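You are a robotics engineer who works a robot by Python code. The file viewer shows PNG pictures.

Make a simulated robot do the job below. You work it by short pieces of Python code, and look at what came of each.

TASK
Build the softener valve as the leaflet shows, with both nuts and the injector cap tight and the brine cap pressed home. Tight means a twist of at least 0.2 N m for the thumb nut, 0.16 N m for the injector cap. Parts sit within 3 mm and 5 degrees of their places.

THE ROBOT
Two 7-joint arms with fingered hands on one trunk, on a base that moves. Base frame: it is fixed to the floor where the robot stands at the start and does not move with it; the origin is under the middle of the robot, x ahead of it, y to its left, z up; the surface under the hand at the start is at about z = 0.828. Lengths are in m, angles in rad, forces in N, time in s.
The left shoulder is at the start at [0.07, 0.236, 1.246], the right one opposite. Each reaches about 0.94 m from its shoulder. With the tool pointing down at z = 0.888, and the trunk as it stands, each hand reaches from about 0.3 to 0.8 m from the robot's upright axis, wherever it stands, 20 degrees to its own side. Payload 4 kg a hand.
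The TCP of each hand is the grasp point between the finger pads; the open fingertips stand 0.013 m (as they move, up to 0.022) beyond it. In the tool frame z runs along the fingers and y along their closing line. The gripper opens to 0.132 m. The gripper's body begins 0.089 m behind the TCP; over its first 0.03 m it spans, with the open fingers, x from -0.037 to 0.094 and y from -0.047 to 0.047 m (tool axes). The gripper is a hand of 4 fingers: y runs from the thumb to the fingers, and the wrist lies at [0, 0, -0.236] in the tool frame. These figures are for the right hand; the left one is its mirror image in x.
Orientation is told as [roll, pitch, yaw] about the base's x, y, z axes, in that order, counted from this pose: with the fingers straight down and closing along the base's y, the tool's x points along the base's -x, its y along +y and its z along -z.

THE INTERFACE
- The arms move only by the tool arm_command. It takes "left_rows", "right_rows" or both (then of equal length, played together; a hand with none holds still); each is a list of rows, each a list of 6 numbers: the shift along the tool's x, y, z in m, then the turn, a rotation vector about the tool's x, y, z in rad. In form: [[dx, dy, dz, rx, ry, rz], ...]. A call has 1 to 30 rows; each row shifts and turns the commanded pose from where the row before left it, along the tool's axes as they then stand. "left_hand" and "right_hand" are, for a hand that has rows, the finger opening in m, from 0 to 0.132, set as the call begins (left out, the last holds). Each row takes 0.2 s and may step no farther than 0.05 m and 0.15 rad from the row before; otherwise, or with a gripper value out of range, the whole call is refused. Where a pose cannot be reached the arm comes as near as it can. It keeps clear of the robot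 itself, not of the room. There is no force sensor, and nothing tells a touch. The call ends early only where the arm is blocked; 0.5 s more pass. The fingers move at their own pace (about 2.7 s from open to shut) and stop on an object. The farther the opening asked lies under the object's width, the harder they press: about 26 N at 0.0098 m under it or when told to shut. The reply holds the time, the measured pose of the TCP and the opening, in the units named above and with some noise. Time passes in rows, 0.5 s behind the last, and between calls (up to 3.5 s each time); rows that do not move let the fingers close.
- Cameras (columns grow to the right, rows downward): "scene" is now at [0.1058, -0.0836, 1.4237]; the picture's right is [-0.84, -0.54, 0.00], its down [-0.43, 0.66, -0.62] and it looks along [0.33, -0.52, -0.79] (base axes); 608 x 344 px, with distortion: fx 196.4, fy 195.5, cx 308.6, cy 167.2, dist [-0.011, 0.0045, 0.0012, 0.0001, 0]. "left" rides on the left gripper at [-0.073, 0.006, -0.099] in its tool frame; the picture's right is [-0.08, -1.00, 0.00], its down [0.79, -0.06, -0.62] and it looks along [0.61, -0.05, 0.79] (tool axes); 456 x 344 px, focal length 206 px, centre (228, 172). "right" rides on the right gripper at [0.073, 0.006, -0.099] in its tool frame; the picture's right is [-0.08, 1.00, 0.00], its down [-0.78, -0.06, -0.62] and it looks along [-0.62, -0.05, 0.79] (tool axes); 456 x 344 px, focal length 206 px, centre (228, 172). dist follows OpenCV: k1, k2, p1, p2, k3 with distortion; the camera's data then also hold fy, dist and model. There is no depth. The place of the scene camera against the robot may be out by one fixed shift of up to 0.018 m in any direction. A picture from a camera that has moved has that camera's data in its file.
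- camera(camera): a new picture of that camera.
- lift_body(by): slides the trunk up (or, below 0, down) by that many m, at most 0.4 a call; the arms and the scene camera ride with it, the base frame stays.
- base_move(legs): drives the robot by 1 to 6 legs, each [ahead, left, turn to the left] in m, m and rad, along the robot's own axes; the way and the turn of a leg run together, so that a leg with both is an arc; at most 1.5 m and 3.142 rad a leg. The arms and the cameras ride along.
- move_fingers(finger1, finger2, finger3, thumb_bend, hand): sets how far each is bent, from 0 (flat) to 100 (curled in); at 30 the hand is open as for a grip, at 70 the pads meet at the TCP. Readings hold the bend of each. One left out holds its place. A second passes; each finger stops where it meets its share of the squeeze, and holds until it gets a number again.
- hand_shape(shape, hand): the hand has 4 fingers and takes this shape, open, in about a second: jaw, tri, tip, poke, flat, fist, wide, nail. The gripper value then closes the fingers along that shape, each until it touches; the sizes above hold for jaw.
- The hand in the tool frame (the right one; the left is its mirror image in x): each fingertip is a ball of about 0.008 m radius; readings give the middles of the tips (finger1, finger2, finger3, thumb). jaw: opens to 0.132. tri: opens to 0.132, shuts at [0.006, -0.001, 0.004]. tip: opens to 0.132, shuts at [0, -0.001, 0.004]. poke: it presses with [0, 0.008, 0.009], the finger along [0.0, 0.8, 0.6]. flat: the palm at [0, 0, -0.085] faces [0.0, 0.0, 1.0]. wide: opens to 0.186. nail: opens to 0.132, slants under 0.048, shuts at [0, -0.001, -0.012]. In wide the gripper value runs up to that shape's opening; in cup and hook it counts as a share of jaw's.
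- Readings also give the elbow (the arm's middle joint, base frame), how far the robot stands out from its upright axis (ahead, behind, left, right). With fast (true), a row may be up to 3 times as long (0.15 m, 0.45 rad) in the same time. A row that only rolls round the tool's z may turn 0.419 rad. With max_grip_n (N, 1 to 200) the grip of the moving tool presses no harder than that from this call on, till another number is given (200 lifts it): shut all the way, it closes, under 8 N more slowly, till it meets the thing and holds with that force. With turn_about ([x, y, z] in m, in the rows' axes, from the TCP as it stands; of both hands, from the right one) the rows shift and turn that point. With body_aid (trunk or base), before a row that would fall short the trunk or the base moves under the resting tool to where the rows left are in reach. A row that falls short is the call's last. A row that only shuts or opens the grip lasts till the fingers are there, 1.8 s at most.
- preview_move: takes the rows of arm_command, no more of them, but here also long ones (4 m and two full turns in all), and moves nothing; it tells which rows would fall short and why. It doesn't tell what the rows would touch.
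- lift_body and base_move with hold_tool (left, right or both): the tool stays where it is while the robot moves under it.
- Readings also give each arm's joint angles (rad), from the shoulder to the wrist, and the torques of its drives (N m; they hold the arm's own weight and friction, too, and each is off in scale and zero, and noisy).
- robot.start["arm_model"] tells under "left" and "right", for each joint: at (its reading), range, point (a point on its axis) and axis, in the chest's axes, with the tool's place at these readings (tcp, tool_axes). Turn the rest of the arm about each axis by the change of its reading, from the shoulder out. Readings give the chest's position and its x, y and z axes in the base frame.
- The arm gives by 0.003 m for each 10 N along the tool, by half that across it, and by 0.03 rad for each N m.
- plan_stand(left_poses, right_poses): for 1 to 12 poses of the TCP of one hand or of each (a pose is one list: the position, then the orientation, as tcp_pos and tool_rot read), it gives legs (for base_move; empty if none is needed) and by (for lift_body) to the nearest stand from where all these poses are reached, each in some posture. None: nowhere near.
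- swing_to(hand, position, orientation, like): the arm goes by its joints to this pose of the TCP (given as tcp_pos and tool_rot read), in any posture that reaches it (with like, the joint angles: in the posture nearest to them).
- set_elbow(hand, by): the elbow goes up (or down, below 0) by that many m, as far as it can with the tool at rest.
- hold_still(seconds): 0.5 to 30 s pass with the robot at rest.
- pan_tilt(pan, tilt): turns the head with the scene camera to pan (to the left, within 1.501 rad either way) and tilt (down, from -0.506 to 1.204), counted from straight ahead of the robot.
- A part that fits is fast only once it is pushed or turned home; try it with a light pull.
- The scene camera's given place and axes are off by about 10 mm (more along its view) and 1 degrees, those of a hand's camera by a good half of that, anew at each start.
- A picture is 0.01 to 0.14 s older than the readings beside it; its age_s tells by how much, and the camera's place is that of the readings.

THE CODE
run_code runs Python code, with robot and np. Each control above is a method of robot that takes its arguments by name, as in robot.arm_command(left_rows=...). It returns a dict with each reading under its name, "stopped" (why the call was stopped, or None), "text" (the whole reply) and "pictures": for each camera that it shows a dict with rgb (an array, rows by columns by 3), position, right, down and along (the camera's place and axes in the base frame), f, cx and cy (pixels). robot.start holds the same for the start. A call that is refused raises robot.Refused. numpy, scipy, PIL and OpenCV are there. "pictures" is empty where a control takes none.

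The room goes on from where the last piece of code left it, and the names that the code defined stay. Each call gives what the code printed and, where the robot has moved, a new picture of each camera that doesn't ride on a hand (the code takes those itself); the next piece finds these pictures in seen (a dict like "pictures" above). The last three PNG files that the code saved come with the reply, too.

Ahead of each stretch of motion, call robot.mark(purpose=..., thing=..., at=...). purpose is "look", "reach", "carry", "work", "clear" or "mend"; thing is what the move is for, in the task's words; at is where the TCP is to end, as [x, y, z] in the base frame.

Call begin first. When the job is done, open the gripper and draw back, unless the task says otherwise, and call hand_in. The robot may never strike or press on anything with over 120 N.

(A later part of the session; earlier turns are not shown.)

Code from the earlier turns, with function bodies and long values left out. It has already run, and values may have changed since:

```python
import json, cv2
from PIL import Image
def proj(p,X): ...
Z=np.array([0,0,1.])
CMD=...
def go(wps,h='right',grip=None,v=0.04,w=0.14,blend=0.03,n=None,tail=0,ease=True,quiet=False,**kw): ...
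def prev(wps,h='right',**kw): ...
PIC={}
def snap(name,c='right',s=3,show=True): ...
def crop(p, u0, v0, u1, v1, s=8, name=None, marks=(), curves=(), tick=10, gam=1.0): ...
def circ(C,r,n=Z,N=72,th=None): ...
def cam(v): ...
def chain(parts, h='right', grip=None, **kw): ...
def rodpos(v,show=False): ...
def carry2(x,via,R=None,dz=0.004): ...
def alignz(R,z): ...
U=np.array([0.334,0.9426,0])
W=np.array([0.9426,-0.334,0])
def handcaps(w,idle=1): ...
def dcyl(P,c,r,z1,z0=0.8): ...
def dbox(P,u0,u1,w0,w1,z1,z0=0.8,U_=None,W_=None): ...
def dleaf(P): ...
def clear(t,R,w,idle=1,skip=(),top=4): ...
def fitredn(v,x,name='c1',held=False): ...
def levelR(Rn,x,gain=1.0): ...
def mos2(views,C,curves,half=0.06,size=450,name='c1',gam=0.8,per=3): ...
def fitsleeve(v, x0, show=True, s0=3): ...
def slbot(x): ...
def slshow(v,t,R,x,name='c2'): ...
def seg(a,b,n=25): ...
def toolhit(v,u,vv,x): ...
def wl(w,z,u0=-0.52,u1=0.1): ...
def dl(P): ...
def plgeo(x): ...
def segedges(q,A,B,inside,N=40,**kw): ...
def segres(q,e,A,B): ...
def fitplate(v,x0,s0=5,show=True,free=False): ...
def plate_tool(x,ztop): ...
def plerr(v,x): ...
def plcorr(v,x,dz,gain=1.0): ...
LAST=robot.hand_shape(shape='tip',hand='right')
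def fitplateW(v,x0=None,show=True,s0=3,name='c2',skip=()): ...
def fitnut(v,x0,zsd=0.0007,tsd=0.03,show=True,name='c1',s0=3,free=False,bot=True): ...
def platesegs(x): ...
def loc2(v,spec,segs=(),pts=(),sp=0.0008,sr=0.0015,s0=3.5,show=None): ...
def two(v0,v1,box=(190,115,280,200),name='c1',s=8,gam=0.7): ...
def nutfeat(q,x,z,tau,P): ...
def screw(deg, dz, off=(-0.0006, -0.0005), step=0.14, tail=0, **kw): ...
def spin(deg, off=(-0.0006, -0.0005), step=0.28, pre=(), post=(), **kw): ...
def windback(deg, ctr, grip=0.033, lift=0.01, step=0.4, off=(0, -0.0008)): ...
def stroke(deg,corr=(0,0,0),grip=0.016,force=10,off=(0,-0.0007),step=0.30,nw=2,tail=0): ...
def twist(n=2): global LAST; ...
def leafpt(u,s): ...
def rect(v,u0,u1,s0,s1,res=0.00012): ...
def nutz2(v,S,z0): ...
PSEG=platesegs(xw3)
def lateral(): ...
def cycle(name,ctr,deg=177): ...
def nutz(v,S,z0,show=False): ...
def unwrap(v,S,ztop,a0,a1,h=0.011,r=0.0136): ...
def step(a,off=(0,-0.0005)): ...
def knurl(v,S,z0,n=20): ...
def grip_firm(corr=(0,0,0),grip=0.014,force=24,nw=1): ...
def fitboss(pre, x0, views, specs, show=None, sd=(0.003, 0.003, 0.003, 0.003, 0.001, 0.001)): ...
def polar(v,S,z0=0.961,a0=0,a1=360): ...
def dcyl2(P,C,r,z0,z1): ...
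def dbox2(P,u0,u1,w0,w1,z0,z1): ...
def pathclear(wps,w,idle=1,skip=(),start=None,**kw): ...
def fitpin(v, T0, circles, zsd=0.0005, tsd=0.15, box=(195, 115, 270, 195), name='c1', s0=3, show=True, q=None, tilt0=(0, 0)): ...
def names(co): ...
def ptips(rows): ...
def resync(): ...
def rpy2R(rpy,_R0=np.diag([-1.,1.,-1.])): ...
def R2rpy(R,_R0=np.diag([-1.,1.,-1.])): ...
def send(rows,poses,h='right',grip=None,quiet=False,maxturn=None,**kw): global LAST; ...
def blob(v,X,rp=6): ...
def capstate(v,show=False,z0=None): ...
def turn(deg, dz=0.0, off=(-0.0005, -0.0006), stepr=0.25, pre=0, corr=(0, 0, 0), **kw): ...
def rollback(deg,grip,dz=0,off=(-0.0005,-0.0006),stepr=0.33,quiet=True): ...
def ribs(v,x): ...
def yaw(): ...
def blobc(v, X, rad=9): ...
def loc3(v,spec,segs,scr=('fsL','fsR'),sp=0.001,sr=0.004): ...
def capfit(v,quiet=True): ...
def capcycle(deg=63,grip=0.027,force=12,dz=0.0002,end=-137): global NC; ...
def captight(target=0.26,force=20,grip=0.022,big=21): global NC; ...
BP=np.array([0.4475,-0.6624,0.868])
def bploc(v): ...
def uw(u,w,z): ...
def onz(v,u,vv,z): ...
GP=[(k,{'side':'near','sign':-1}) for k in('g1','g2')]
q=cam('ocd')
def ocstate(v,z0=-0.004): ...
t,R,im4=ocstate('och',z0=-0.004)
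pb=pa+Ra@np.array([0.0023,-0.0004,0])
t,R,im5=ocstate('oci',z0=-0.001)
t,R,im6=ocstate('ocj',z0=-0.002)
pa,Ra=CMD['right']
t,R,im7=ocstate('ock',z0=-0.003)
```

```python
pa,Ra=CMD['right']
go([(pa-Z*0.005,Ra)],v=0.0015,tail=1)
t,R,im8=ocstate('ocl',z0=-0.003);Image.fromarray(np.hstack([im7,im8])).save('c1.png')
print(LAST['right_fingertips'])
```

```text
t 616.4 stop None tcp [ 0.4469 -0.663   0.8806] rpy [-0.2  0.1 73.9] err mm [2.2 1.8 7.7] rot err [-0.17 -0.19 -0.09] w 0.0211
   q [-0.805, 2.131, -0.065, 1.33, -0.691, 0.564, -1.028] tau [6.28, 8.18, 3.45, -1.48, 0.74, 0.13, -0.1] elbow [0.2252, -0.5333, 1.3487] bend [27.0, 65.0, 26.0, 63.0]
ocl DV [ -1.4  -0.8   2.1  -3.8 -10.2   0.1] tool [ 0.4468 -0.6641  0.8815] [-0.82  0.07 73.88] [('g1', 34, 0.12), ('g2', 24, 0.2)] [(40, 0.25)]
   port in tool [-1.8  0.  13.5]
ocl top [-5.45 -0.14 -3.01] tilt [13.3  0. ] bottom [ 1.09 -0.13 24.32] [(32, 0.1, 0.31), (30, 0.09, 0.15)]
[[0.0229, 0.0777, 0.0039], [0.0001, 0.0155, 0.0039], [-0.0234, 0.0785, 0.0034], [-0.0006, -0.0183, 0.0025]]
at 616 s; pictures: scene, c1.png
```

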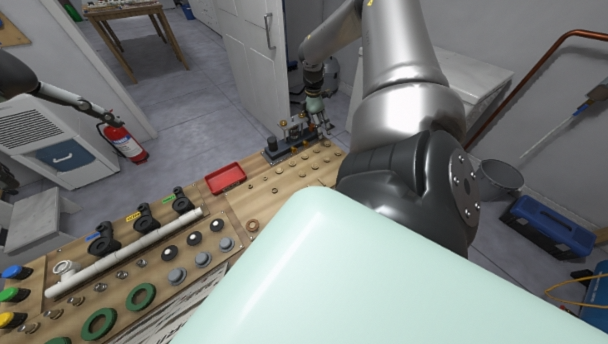

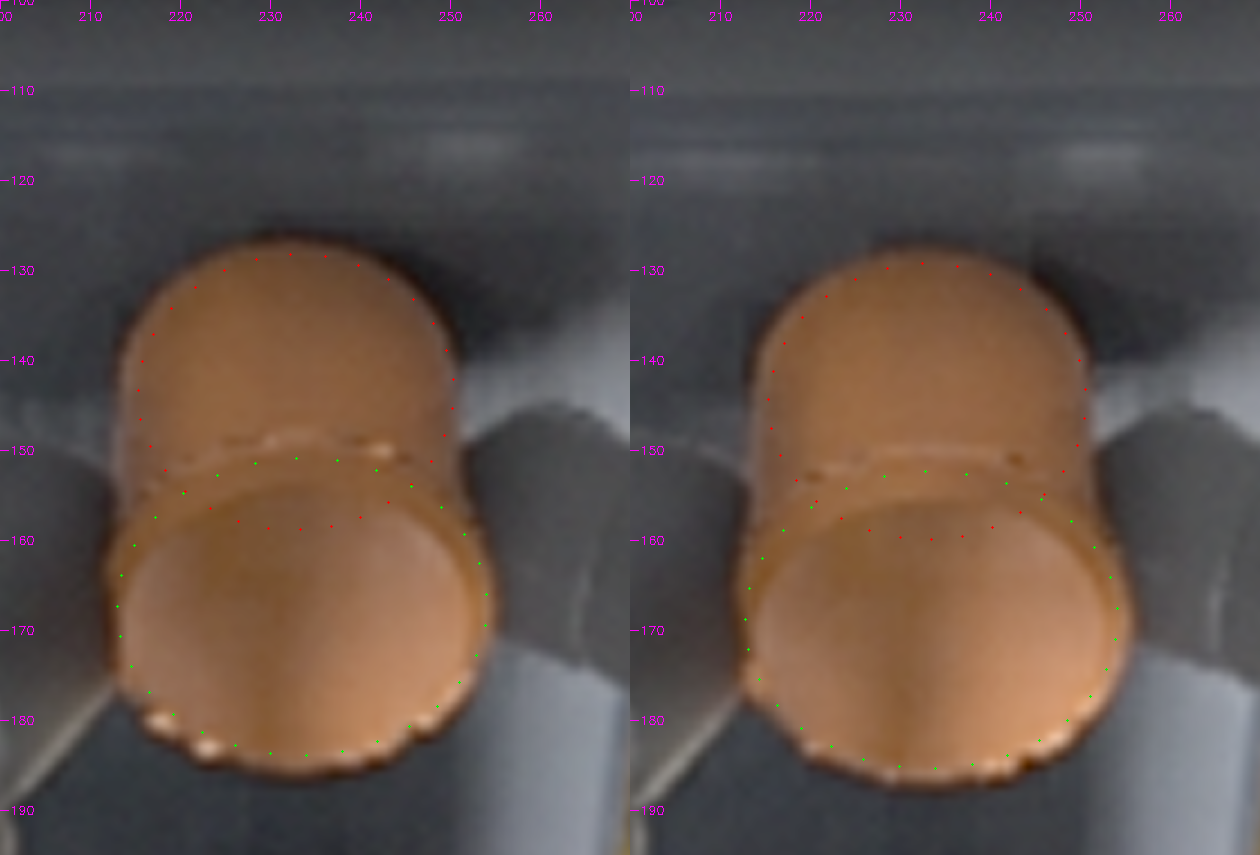

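```python
pa,Ra=CMD['right']
go([(np.r_[pa[:2],0.8825],Ra)],v=0.004,quiet=True)
t,R,im9=ocstate('ocm',z0=-0.004);print(LAST['right_joint torques'])
chain([('wait',1),([(np.r_[pa[:2],0.8885],Ra)],dict(v=0.002))],grip=0.012,max_grip_n=3)
t,R,im10=ocstate('ocn',z0=-0.002);Image.fromarray(np.hstack([im9,im10])).save('c1.png')
```

```text
ocm DV [-0.3  0.3  0.8 -2.5 -9.2 -0.5] tool [ 0.4465 -0.6641  0.8831] [-0.51 -0.05 73.93] [('g1', 34, 0.1), ('g2', 24, 0.21)] [(40, 0.4)]
   port in tool [-1.9 -0.4 15.1]
ocm top [-2.5  -0.37 -4.  ] tilt [ 8.  -0.1] bottom [ 1.41 -0.43 23.83] [(30, -0.01, 0.15), (30, -0.01, 0.11)]
[11.96, 11.56, 4.29, -3.88, -0.02, -0.07, -0.09]
t 619.2 stop None tcp [ 0.4443 -0.666   0.8852] rpy [ 0.1 -0.1 73.9] err mm [-0.4 -1.2 -3.3] rot err [ 0.13  0.02 -0.09] w 0.0203
   q [-0.761, 2.131, -0.089, 1.349, -0.707, 0.565, -1.035] tau [13.6, 15.09, 5.06, -6.15, -0.53, -0.23, -0.1] elbow [0.2168, -0.5297, 1.3526] bend [16.0, 64.0, 17.0, 63.0]
ocn DV [-0.7  0.   1.1 -0.8 -6.6 -0.3] tool [ 0.4458 -0.6647  0.8868] [-0.33 -0.07 73.94] [('g1', 33, 0.21), ('g2', 25, 0.13)] [(36, 0.26)]
   port in tool [-2.7 -0.9 18.8]
ocn top [-0.77 -0.89 -2.  ] tilt [ 3.1 -0.5] bottom [ 0.75 -1.13 26.06] [(29, -0.09, 0.2), (30, 0.0, 0.1)]
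at 619 s; pictures: scene, c1.png
```

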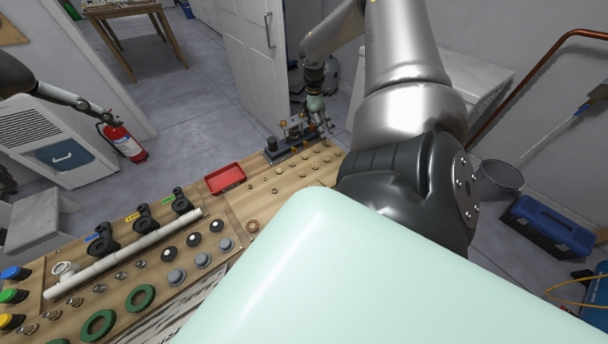

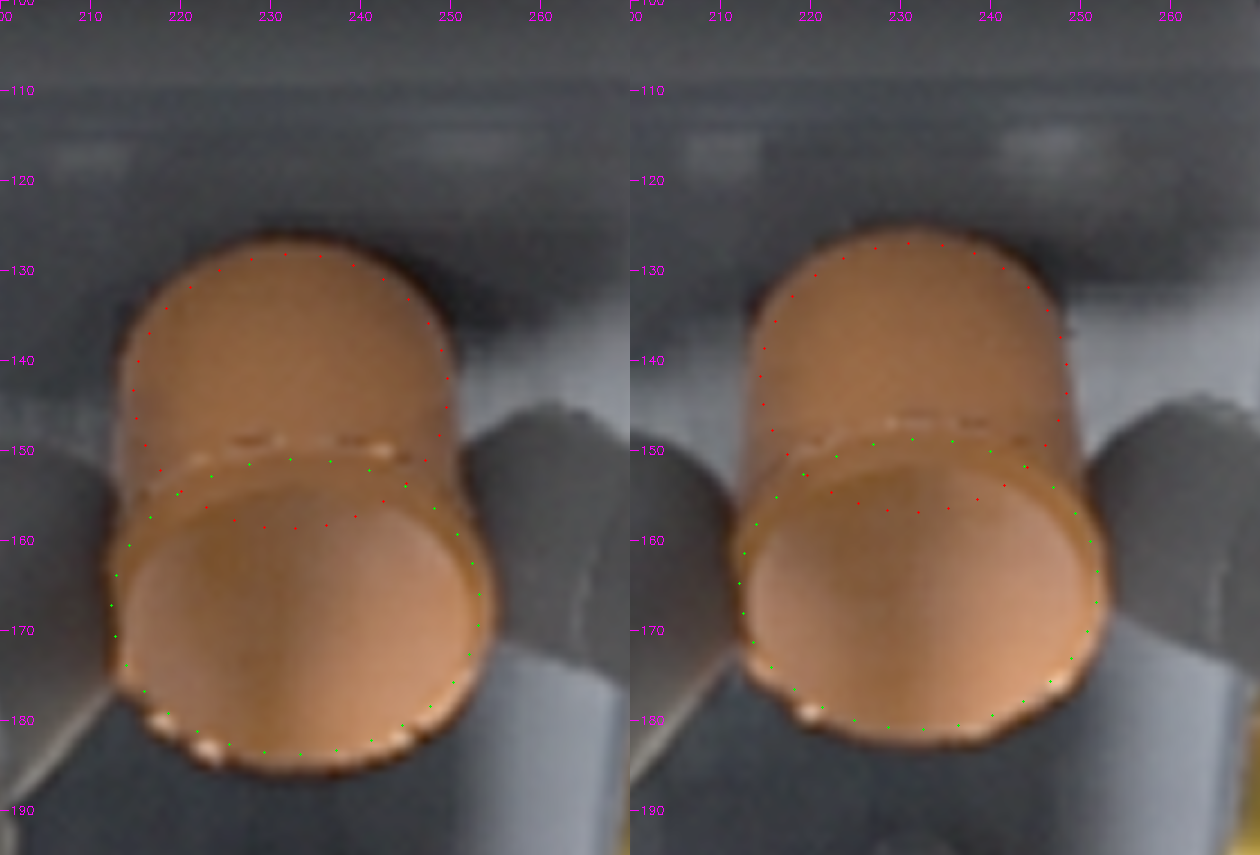

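```python
pa,Ra=CMD['right'];out=np.r_[pa[:2]-U[:2]*0.115,0.925]
wps=[(np.r_[pa[:2],0.92],Ra),(out,Ra)]
print(pathclear(wps,0.04,1,skip=('boss',),blend=0.015));prev(wps)
robot.mark(purpose='clear',thing='brine cap',at=[float(v) for v in out])
chain([('wait',1),(wps,dict(v=0.026,blend=0.015))],grip=0.06,max_grip_n=200)
snap('fin1',show=True)
```

```text
[('body', (23.2, 'th', [0.445, -0.665, 0.893])), ('nutA', (24.2, 'palm', [0.445, -0.665, 0.893])), ('stud1', (26.6, 'palm', [0.445, -0.665, 0.893])), ('plate', (27.8, 'th', [0.445, -0.665, 0.909]))]
3 every row is in reach
right fingertips at the last pose, as now bent (base frame): [[0.316, -0.771, 0.926], [0.39, -0.768, 0.919], [0.329, -0.726, 0.925], [0.427, -0.779, 0.92]]
t 622.7 stop None tcp [ 0.4068 -0.7742  0.9226] rpy [ 0.1 -0.1 73.9] err mm [ 0.5 -1.  -2.4] rot err [ 0.13  0.02 -0.09] w 0.0604
   q [-0.817, 2.112, -0.227, 1.014, -0.651, 0.838, -1.223] tau [12.3, 14.37, 3.07, -6.76, -0.06, 0.0, -0.19] elbow [0.2162, -0.5375, 1.34] bend [2.0, 52.0, 2.0, 52.0]
at 623 s; pictures: scene, fin1.png
```

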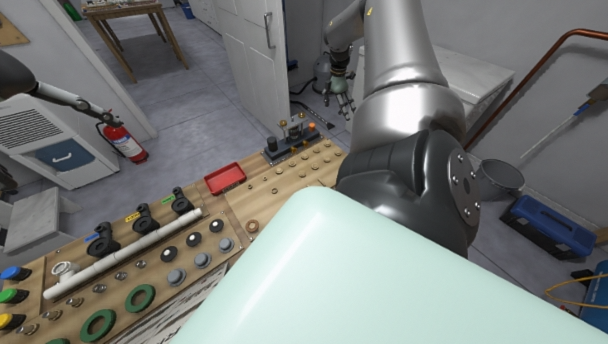

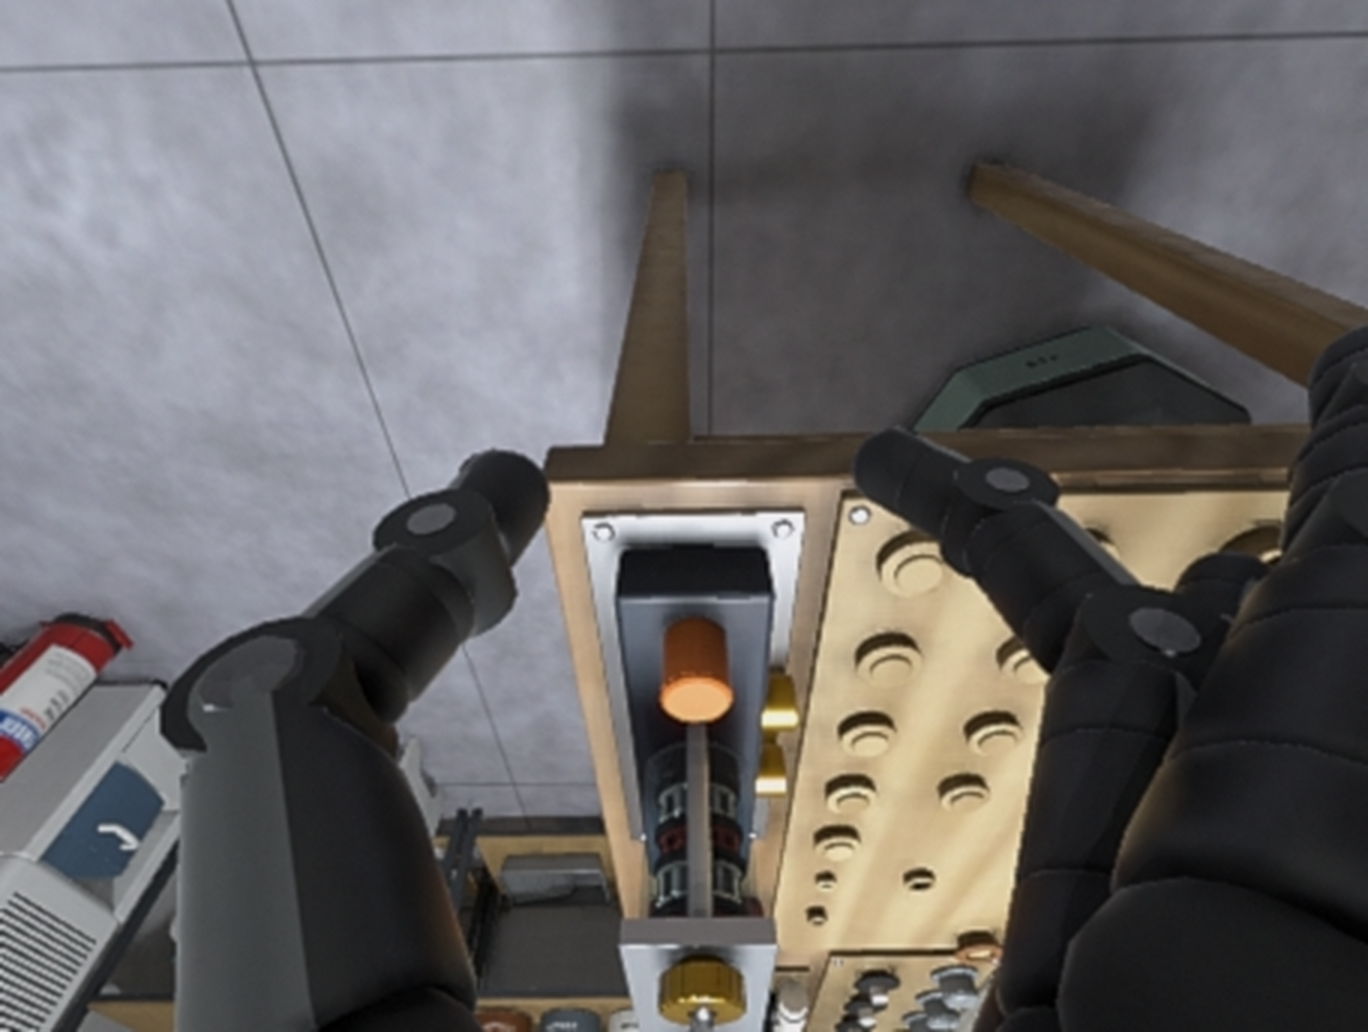

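```python
t,R=loc3('fin1',GP,PSEG[3:4],scr=('gsL','gsR','gsB'))
import matplotlib
def prof(v,w0=0.0,half=0.003,us=np.arange(-0.045,-0.002,0.0001),z=0.8557):
    q=cam(v);ws=np.linspace(-half,half,7)+w0
    P=np.r_[BP[:2],z]+us[None,:,None]*np.r_[U[:2],0]+ws[:,None,None]*np.r_[W[:2],0]
    uv=proj(q,P.reshape(-1,3)).reshape(len(ws),len(us),2).astype(np.float32)
    g=cv2.remap(PIC[v]['rgb'].astype(np.float32),uv[...,0],uv[...,1],cv2.INTER_CUBIC)
    d=np.r_[BP[:2],z]-0.012*np.r_[U[:2],0]-q['position']
    return us,g,(d@np.r_[U[:2],0])/-d[2]
rowsI=[]
for v in('bsd','ocd','oci','ocm','ocn','fin1'):
    us,g,tn=prof(v,half=0.02);us,g0,tn=prof(v,half=0.001)
    q=cam(v);ws=np.linspace(-0.02,0.02,100)
    P=np.r_[BP[:2],0.8557]+us[None,:,None]*np.r_[U[:2],0]+ws[:,None,None]*np.r_[W[:2],0]
    uv=proj(q,P.reshape(-1,3)).reshape(len(ws),len(us),2).astype(np.float32)
    im=cv2.remap((255*(PIC[v]['rgb']/255.)**0.5).astype(np.uint8),uv[...,0],uv[...,1],cv2.INTER_CUBIC);im=cv2.resize(im,(len(us)*3,160))
    for k in range(-44,-2,2): x_=int((k*1e-3-us[0])*1e4*3);cv2.line(im,(x_,0),(x_,8),(255,0,255),1);cv2.putText(im,str(k),(x_-12,20),0,0.35,(255,0,255),1)
    cv2.putText(im,'%s tan %.2f'%(v,tn),(5,150),0,0.5,(255,255,0),1);rowsI.append(im)
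    red=g0.mean(0)@np.array([1,0,-1.]);lo,hi=np.median(red[us<-0.02]),np.median(red[(us>-0.010)&(us<-0.006)]);i=np.argmax((red>(lo+hi)/2)&(us>-0.022))
    gg=g.mean(0).mean(1);m=(us>-0.036)&(us<-0.02);dg=np.gradient(cv2.GaussianBlur(gg[None],(0,0),3)[0])
    print(v,'tan %.3f'%tn,'cap near rim at %.2f'%(us[i]*1e3),'body edge (steepest rise) %.2f'%(us[m][dg[m].argmax()]*1e3),'peak %.2f'%(us[m][gg[m].argmax()]*1e3))
Image.fromarray(np.vstack(rowsI)).save('c1.png')
q=cam('fin1');crop(PIC['fin1'],195,175,270,255,11,'c2',gam=0.7,curves=[proj(q,circ(np.r_[BP[:2],0.8562],0.012,N=30)),proj(q,circ(np.r_[BP[:2],0.8562+0.0276],0.0119,N=30))]);
```

```text
fin1 DV [ 0.  -0.9  0.7 -5.1 -7.3  7.6] tool [ 0.4077 -0.7737  0.9237] [-0.42 -0.03 74.28] [('g1', 27, 0.1), ('g2', 34, 0.1)] [(40, 0.6)]
Traceback (most recent call last):
  File "code268", line 2, in <module>
    import matplotlib
ModuleNotFoundError: No module named 'matplotlib'
at 623 s; pictures: none, as the robot has not moved
```

```python
U3=np.r_[U[:2],0];W3=np.r_[W[:2],0]
def prof(v,half=0.003,us=np.arange(-0.045,-0.002,0.0001),z=0.8557):
    q=cam(v);ws=np.linspace(-half,half,7)
    P=np.r_[BP[:2],z]+us[None,:,None]*U3+ws[:,None,None]*W3
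    uv=proj(q,P.reshape(-1,3)).reshape(len(ws),len(us),2).astype(np.float32)
    g=cv2.remap(PIC[v]['rgb'].astype(np.float32),uv[...,0],uv[...,1],cv2.INTER_CUBIC)
    d=np.r_[BP[:2],z]-0.012*U3-q['position']
    return us,g,(d@U3)/-d[2]
rowsI=[]
for v in('bsd','ocd','oci','ocm','ocn','fin1'):
    us,g,tn=prof(v,half=0.02);us,g0,tn=prof(v,half=0.001)
    q=cam(v);ws=np.linspace(-0.02,0.02,100)
    P=np.r_[BP[:2],0.8557]+us[None,:,None]*U3+ws[:,None,None]*W3
    uv=proj(q,P.reshape(-1,3)).reshape(len(ws),len(us),2).astype(np.float32)
    im=cv2.remap((255*(PIC[v]['rgb']/255.)**0.5).astype(np.uint8),uv[...,0],uv[...,1],cv2.INTER_CUBIC);im=cv2.resize(im,(len(us)*3,160))
    for k in range(-44,-2,2): x_=int((k*1e-3-us[0])*1e4*3);cv2.line(im,(x_,0),(x_,8),(255,0,255),1);cv2.putText(im,str(k),(x_-12,20),0,0.35,(255,0,255),1)
    cv2.putText(im,'%s tan %.2f'%(v,tn),(5,150),0,0.5,(255,255,0),1);rowsI.append(im)
    red=g0.mean(0)@np.array([1,0,-1.]);lo,hi=np.median(red[us<-0.02]),np.median(red[(us>-0.010)&(us<-0.006)]);i=np.argmax((red>(lo+hi)/2)&(us>-0.022))
    gg=g.mean(0).mean(1);m=(us>-0.036)&(us<-0.02);dg=np.gradient(cv2.GaussianBlur(gg[None],(0,0),3)[0])
    print(v,'tan %.3f'%tn,'cap near rim at %.2f'%(us[i]*1e3),'body edge (steepest rise) %.2f'%(us[m][dg[m].argmax()]*1e3),'peak %.2f'%(us[m][gg[m].argmax()]*1e3))
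Image.fromarray(np.vstack(rowsI)).save('c1.png')
q=cam('fin1');crop(PIC['fin1'],195,175,270,255,11,'c2',gam=0.7,curves=[proj(q,circ(np.r_[BP[:2],0.8562],0.012,N=30)),proj(q,circ(np.r_[BP[:2],0.8562+0.0276],0.0119,N=30))]);
```

```text
bsd tan 0.416 cap near rim at -16.10 body edge (steepest rise) -20.40 peak -35.80
ocd tan 0.386 cap near rim at -8.70 body edge (steepest rise) -25.40 peak -35.50
oci tan 0.477 cap near rim at -11.80 body edge (steepest rise) -32.80 peak -25.20
ocm tan 0.485 cap near rim at -12.60 body edge (steepest rise) -27.20 peak -25.10
ocn tan 0.478 cap near rim at -12.40 body edge (steepest rise) -22.80 peak -25.10
fin1 tan 1.070 cap near rim at -10.90 body edge (steepest rise) -21.80 peak -20.20
at 623 s; pictures: c1.png, c2.png
```

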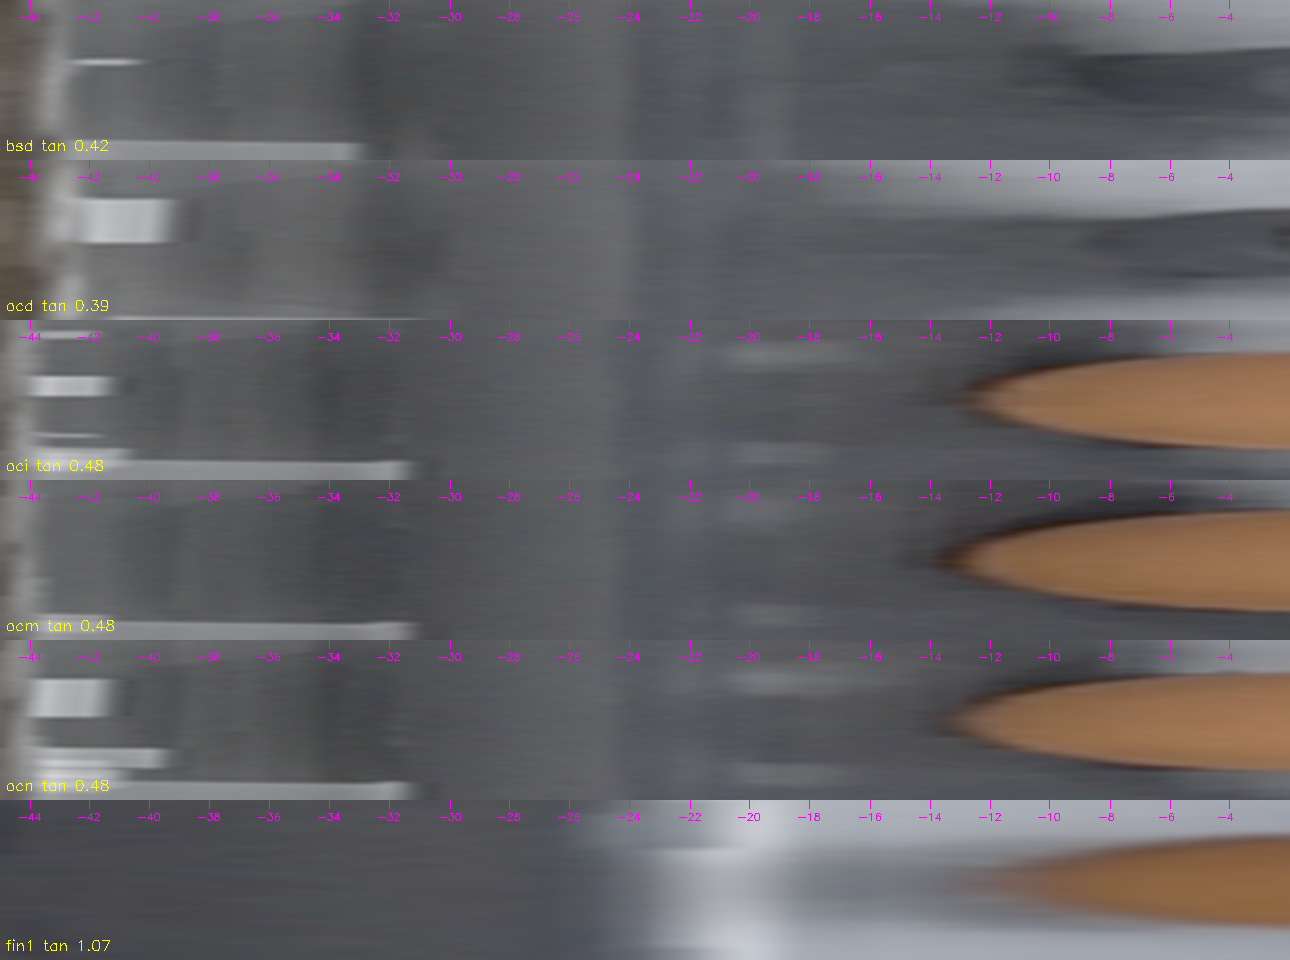

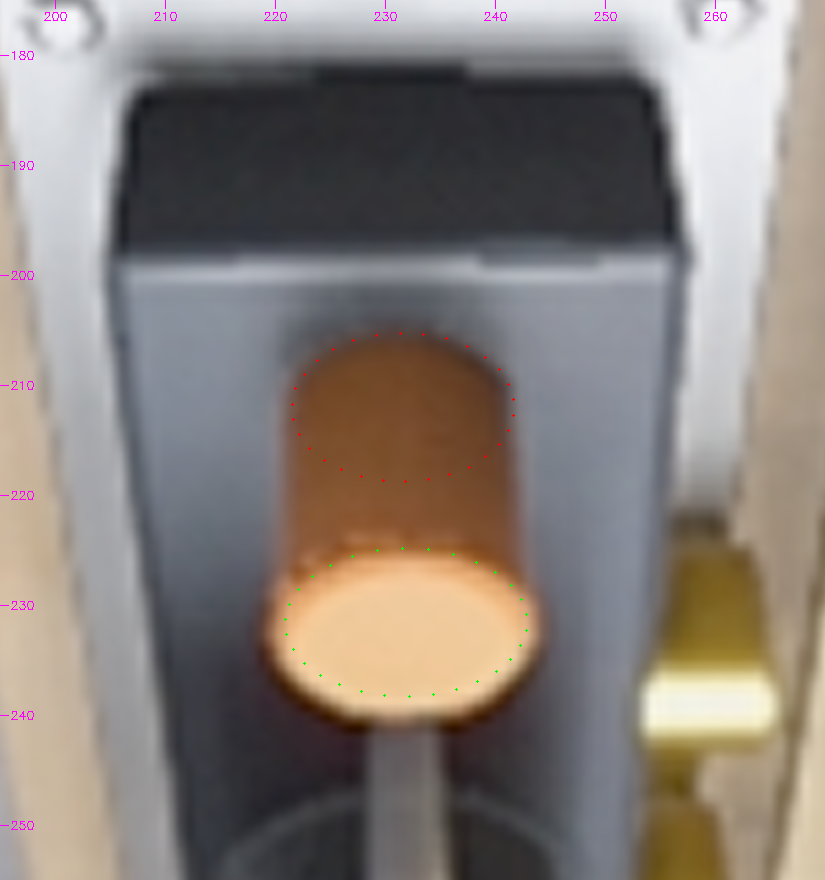

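```python
p=snap('finS',c='scene',show=False)
crop(p,200,100,360,240,8,'c1',gam=0.9)
snap('fin2',show=False)
crop(PIC['fin2'],170,160,340,344,6,'c2',gam=0.7)
crop(PIC['cpa'],190,210,330,344,7,'c3',gam=0.7);
```

```text
at 623 s; pictures: c1.png, c2.png, c3.png
```

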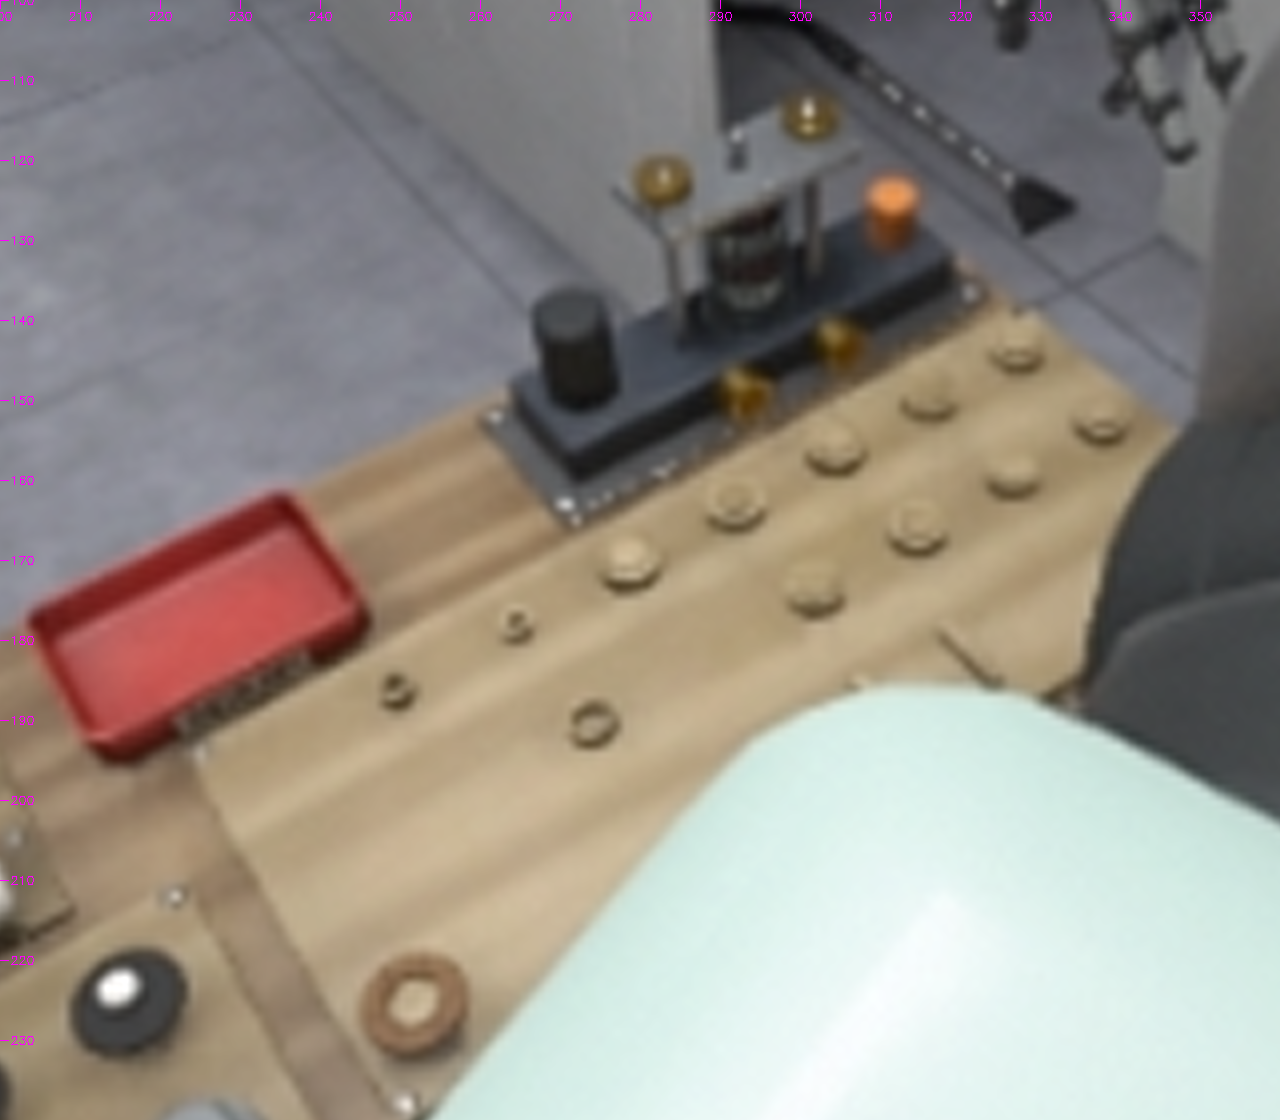

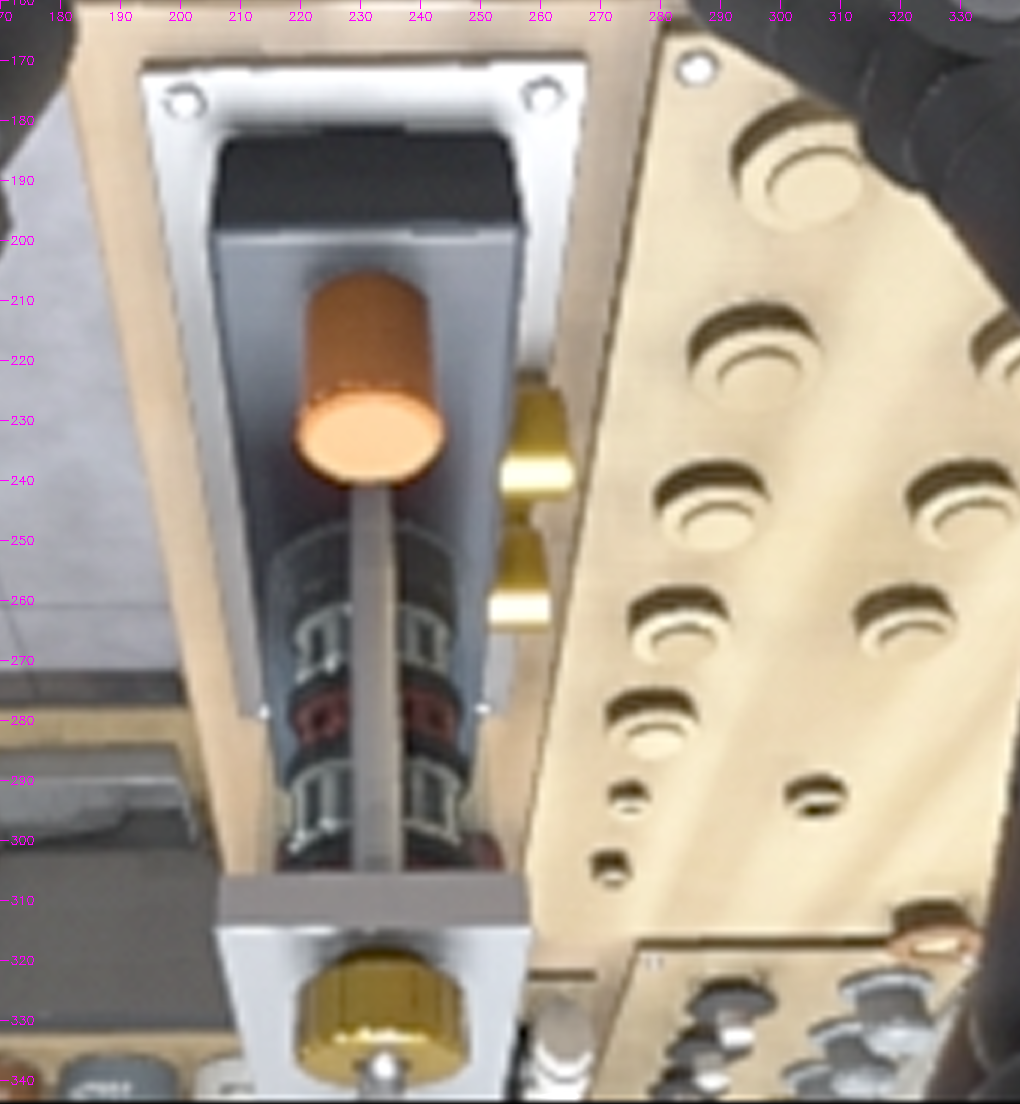

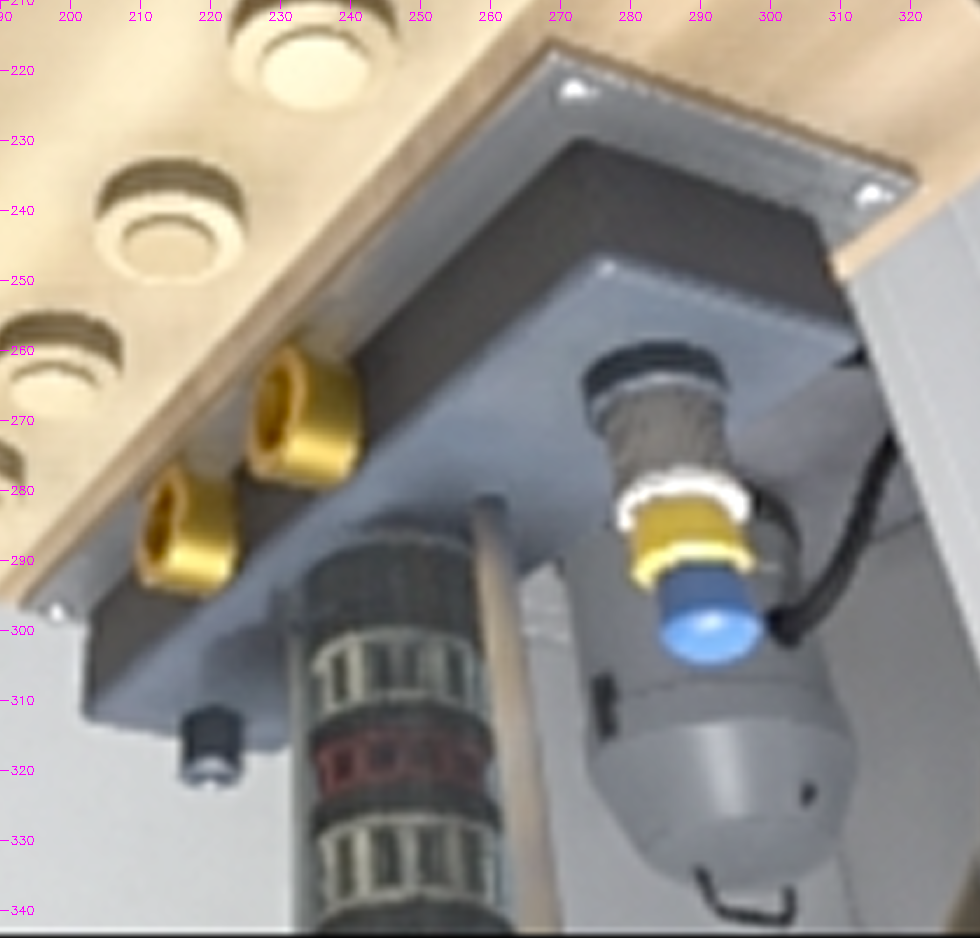

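Request:
hand_in()

```text
Handed in.
```

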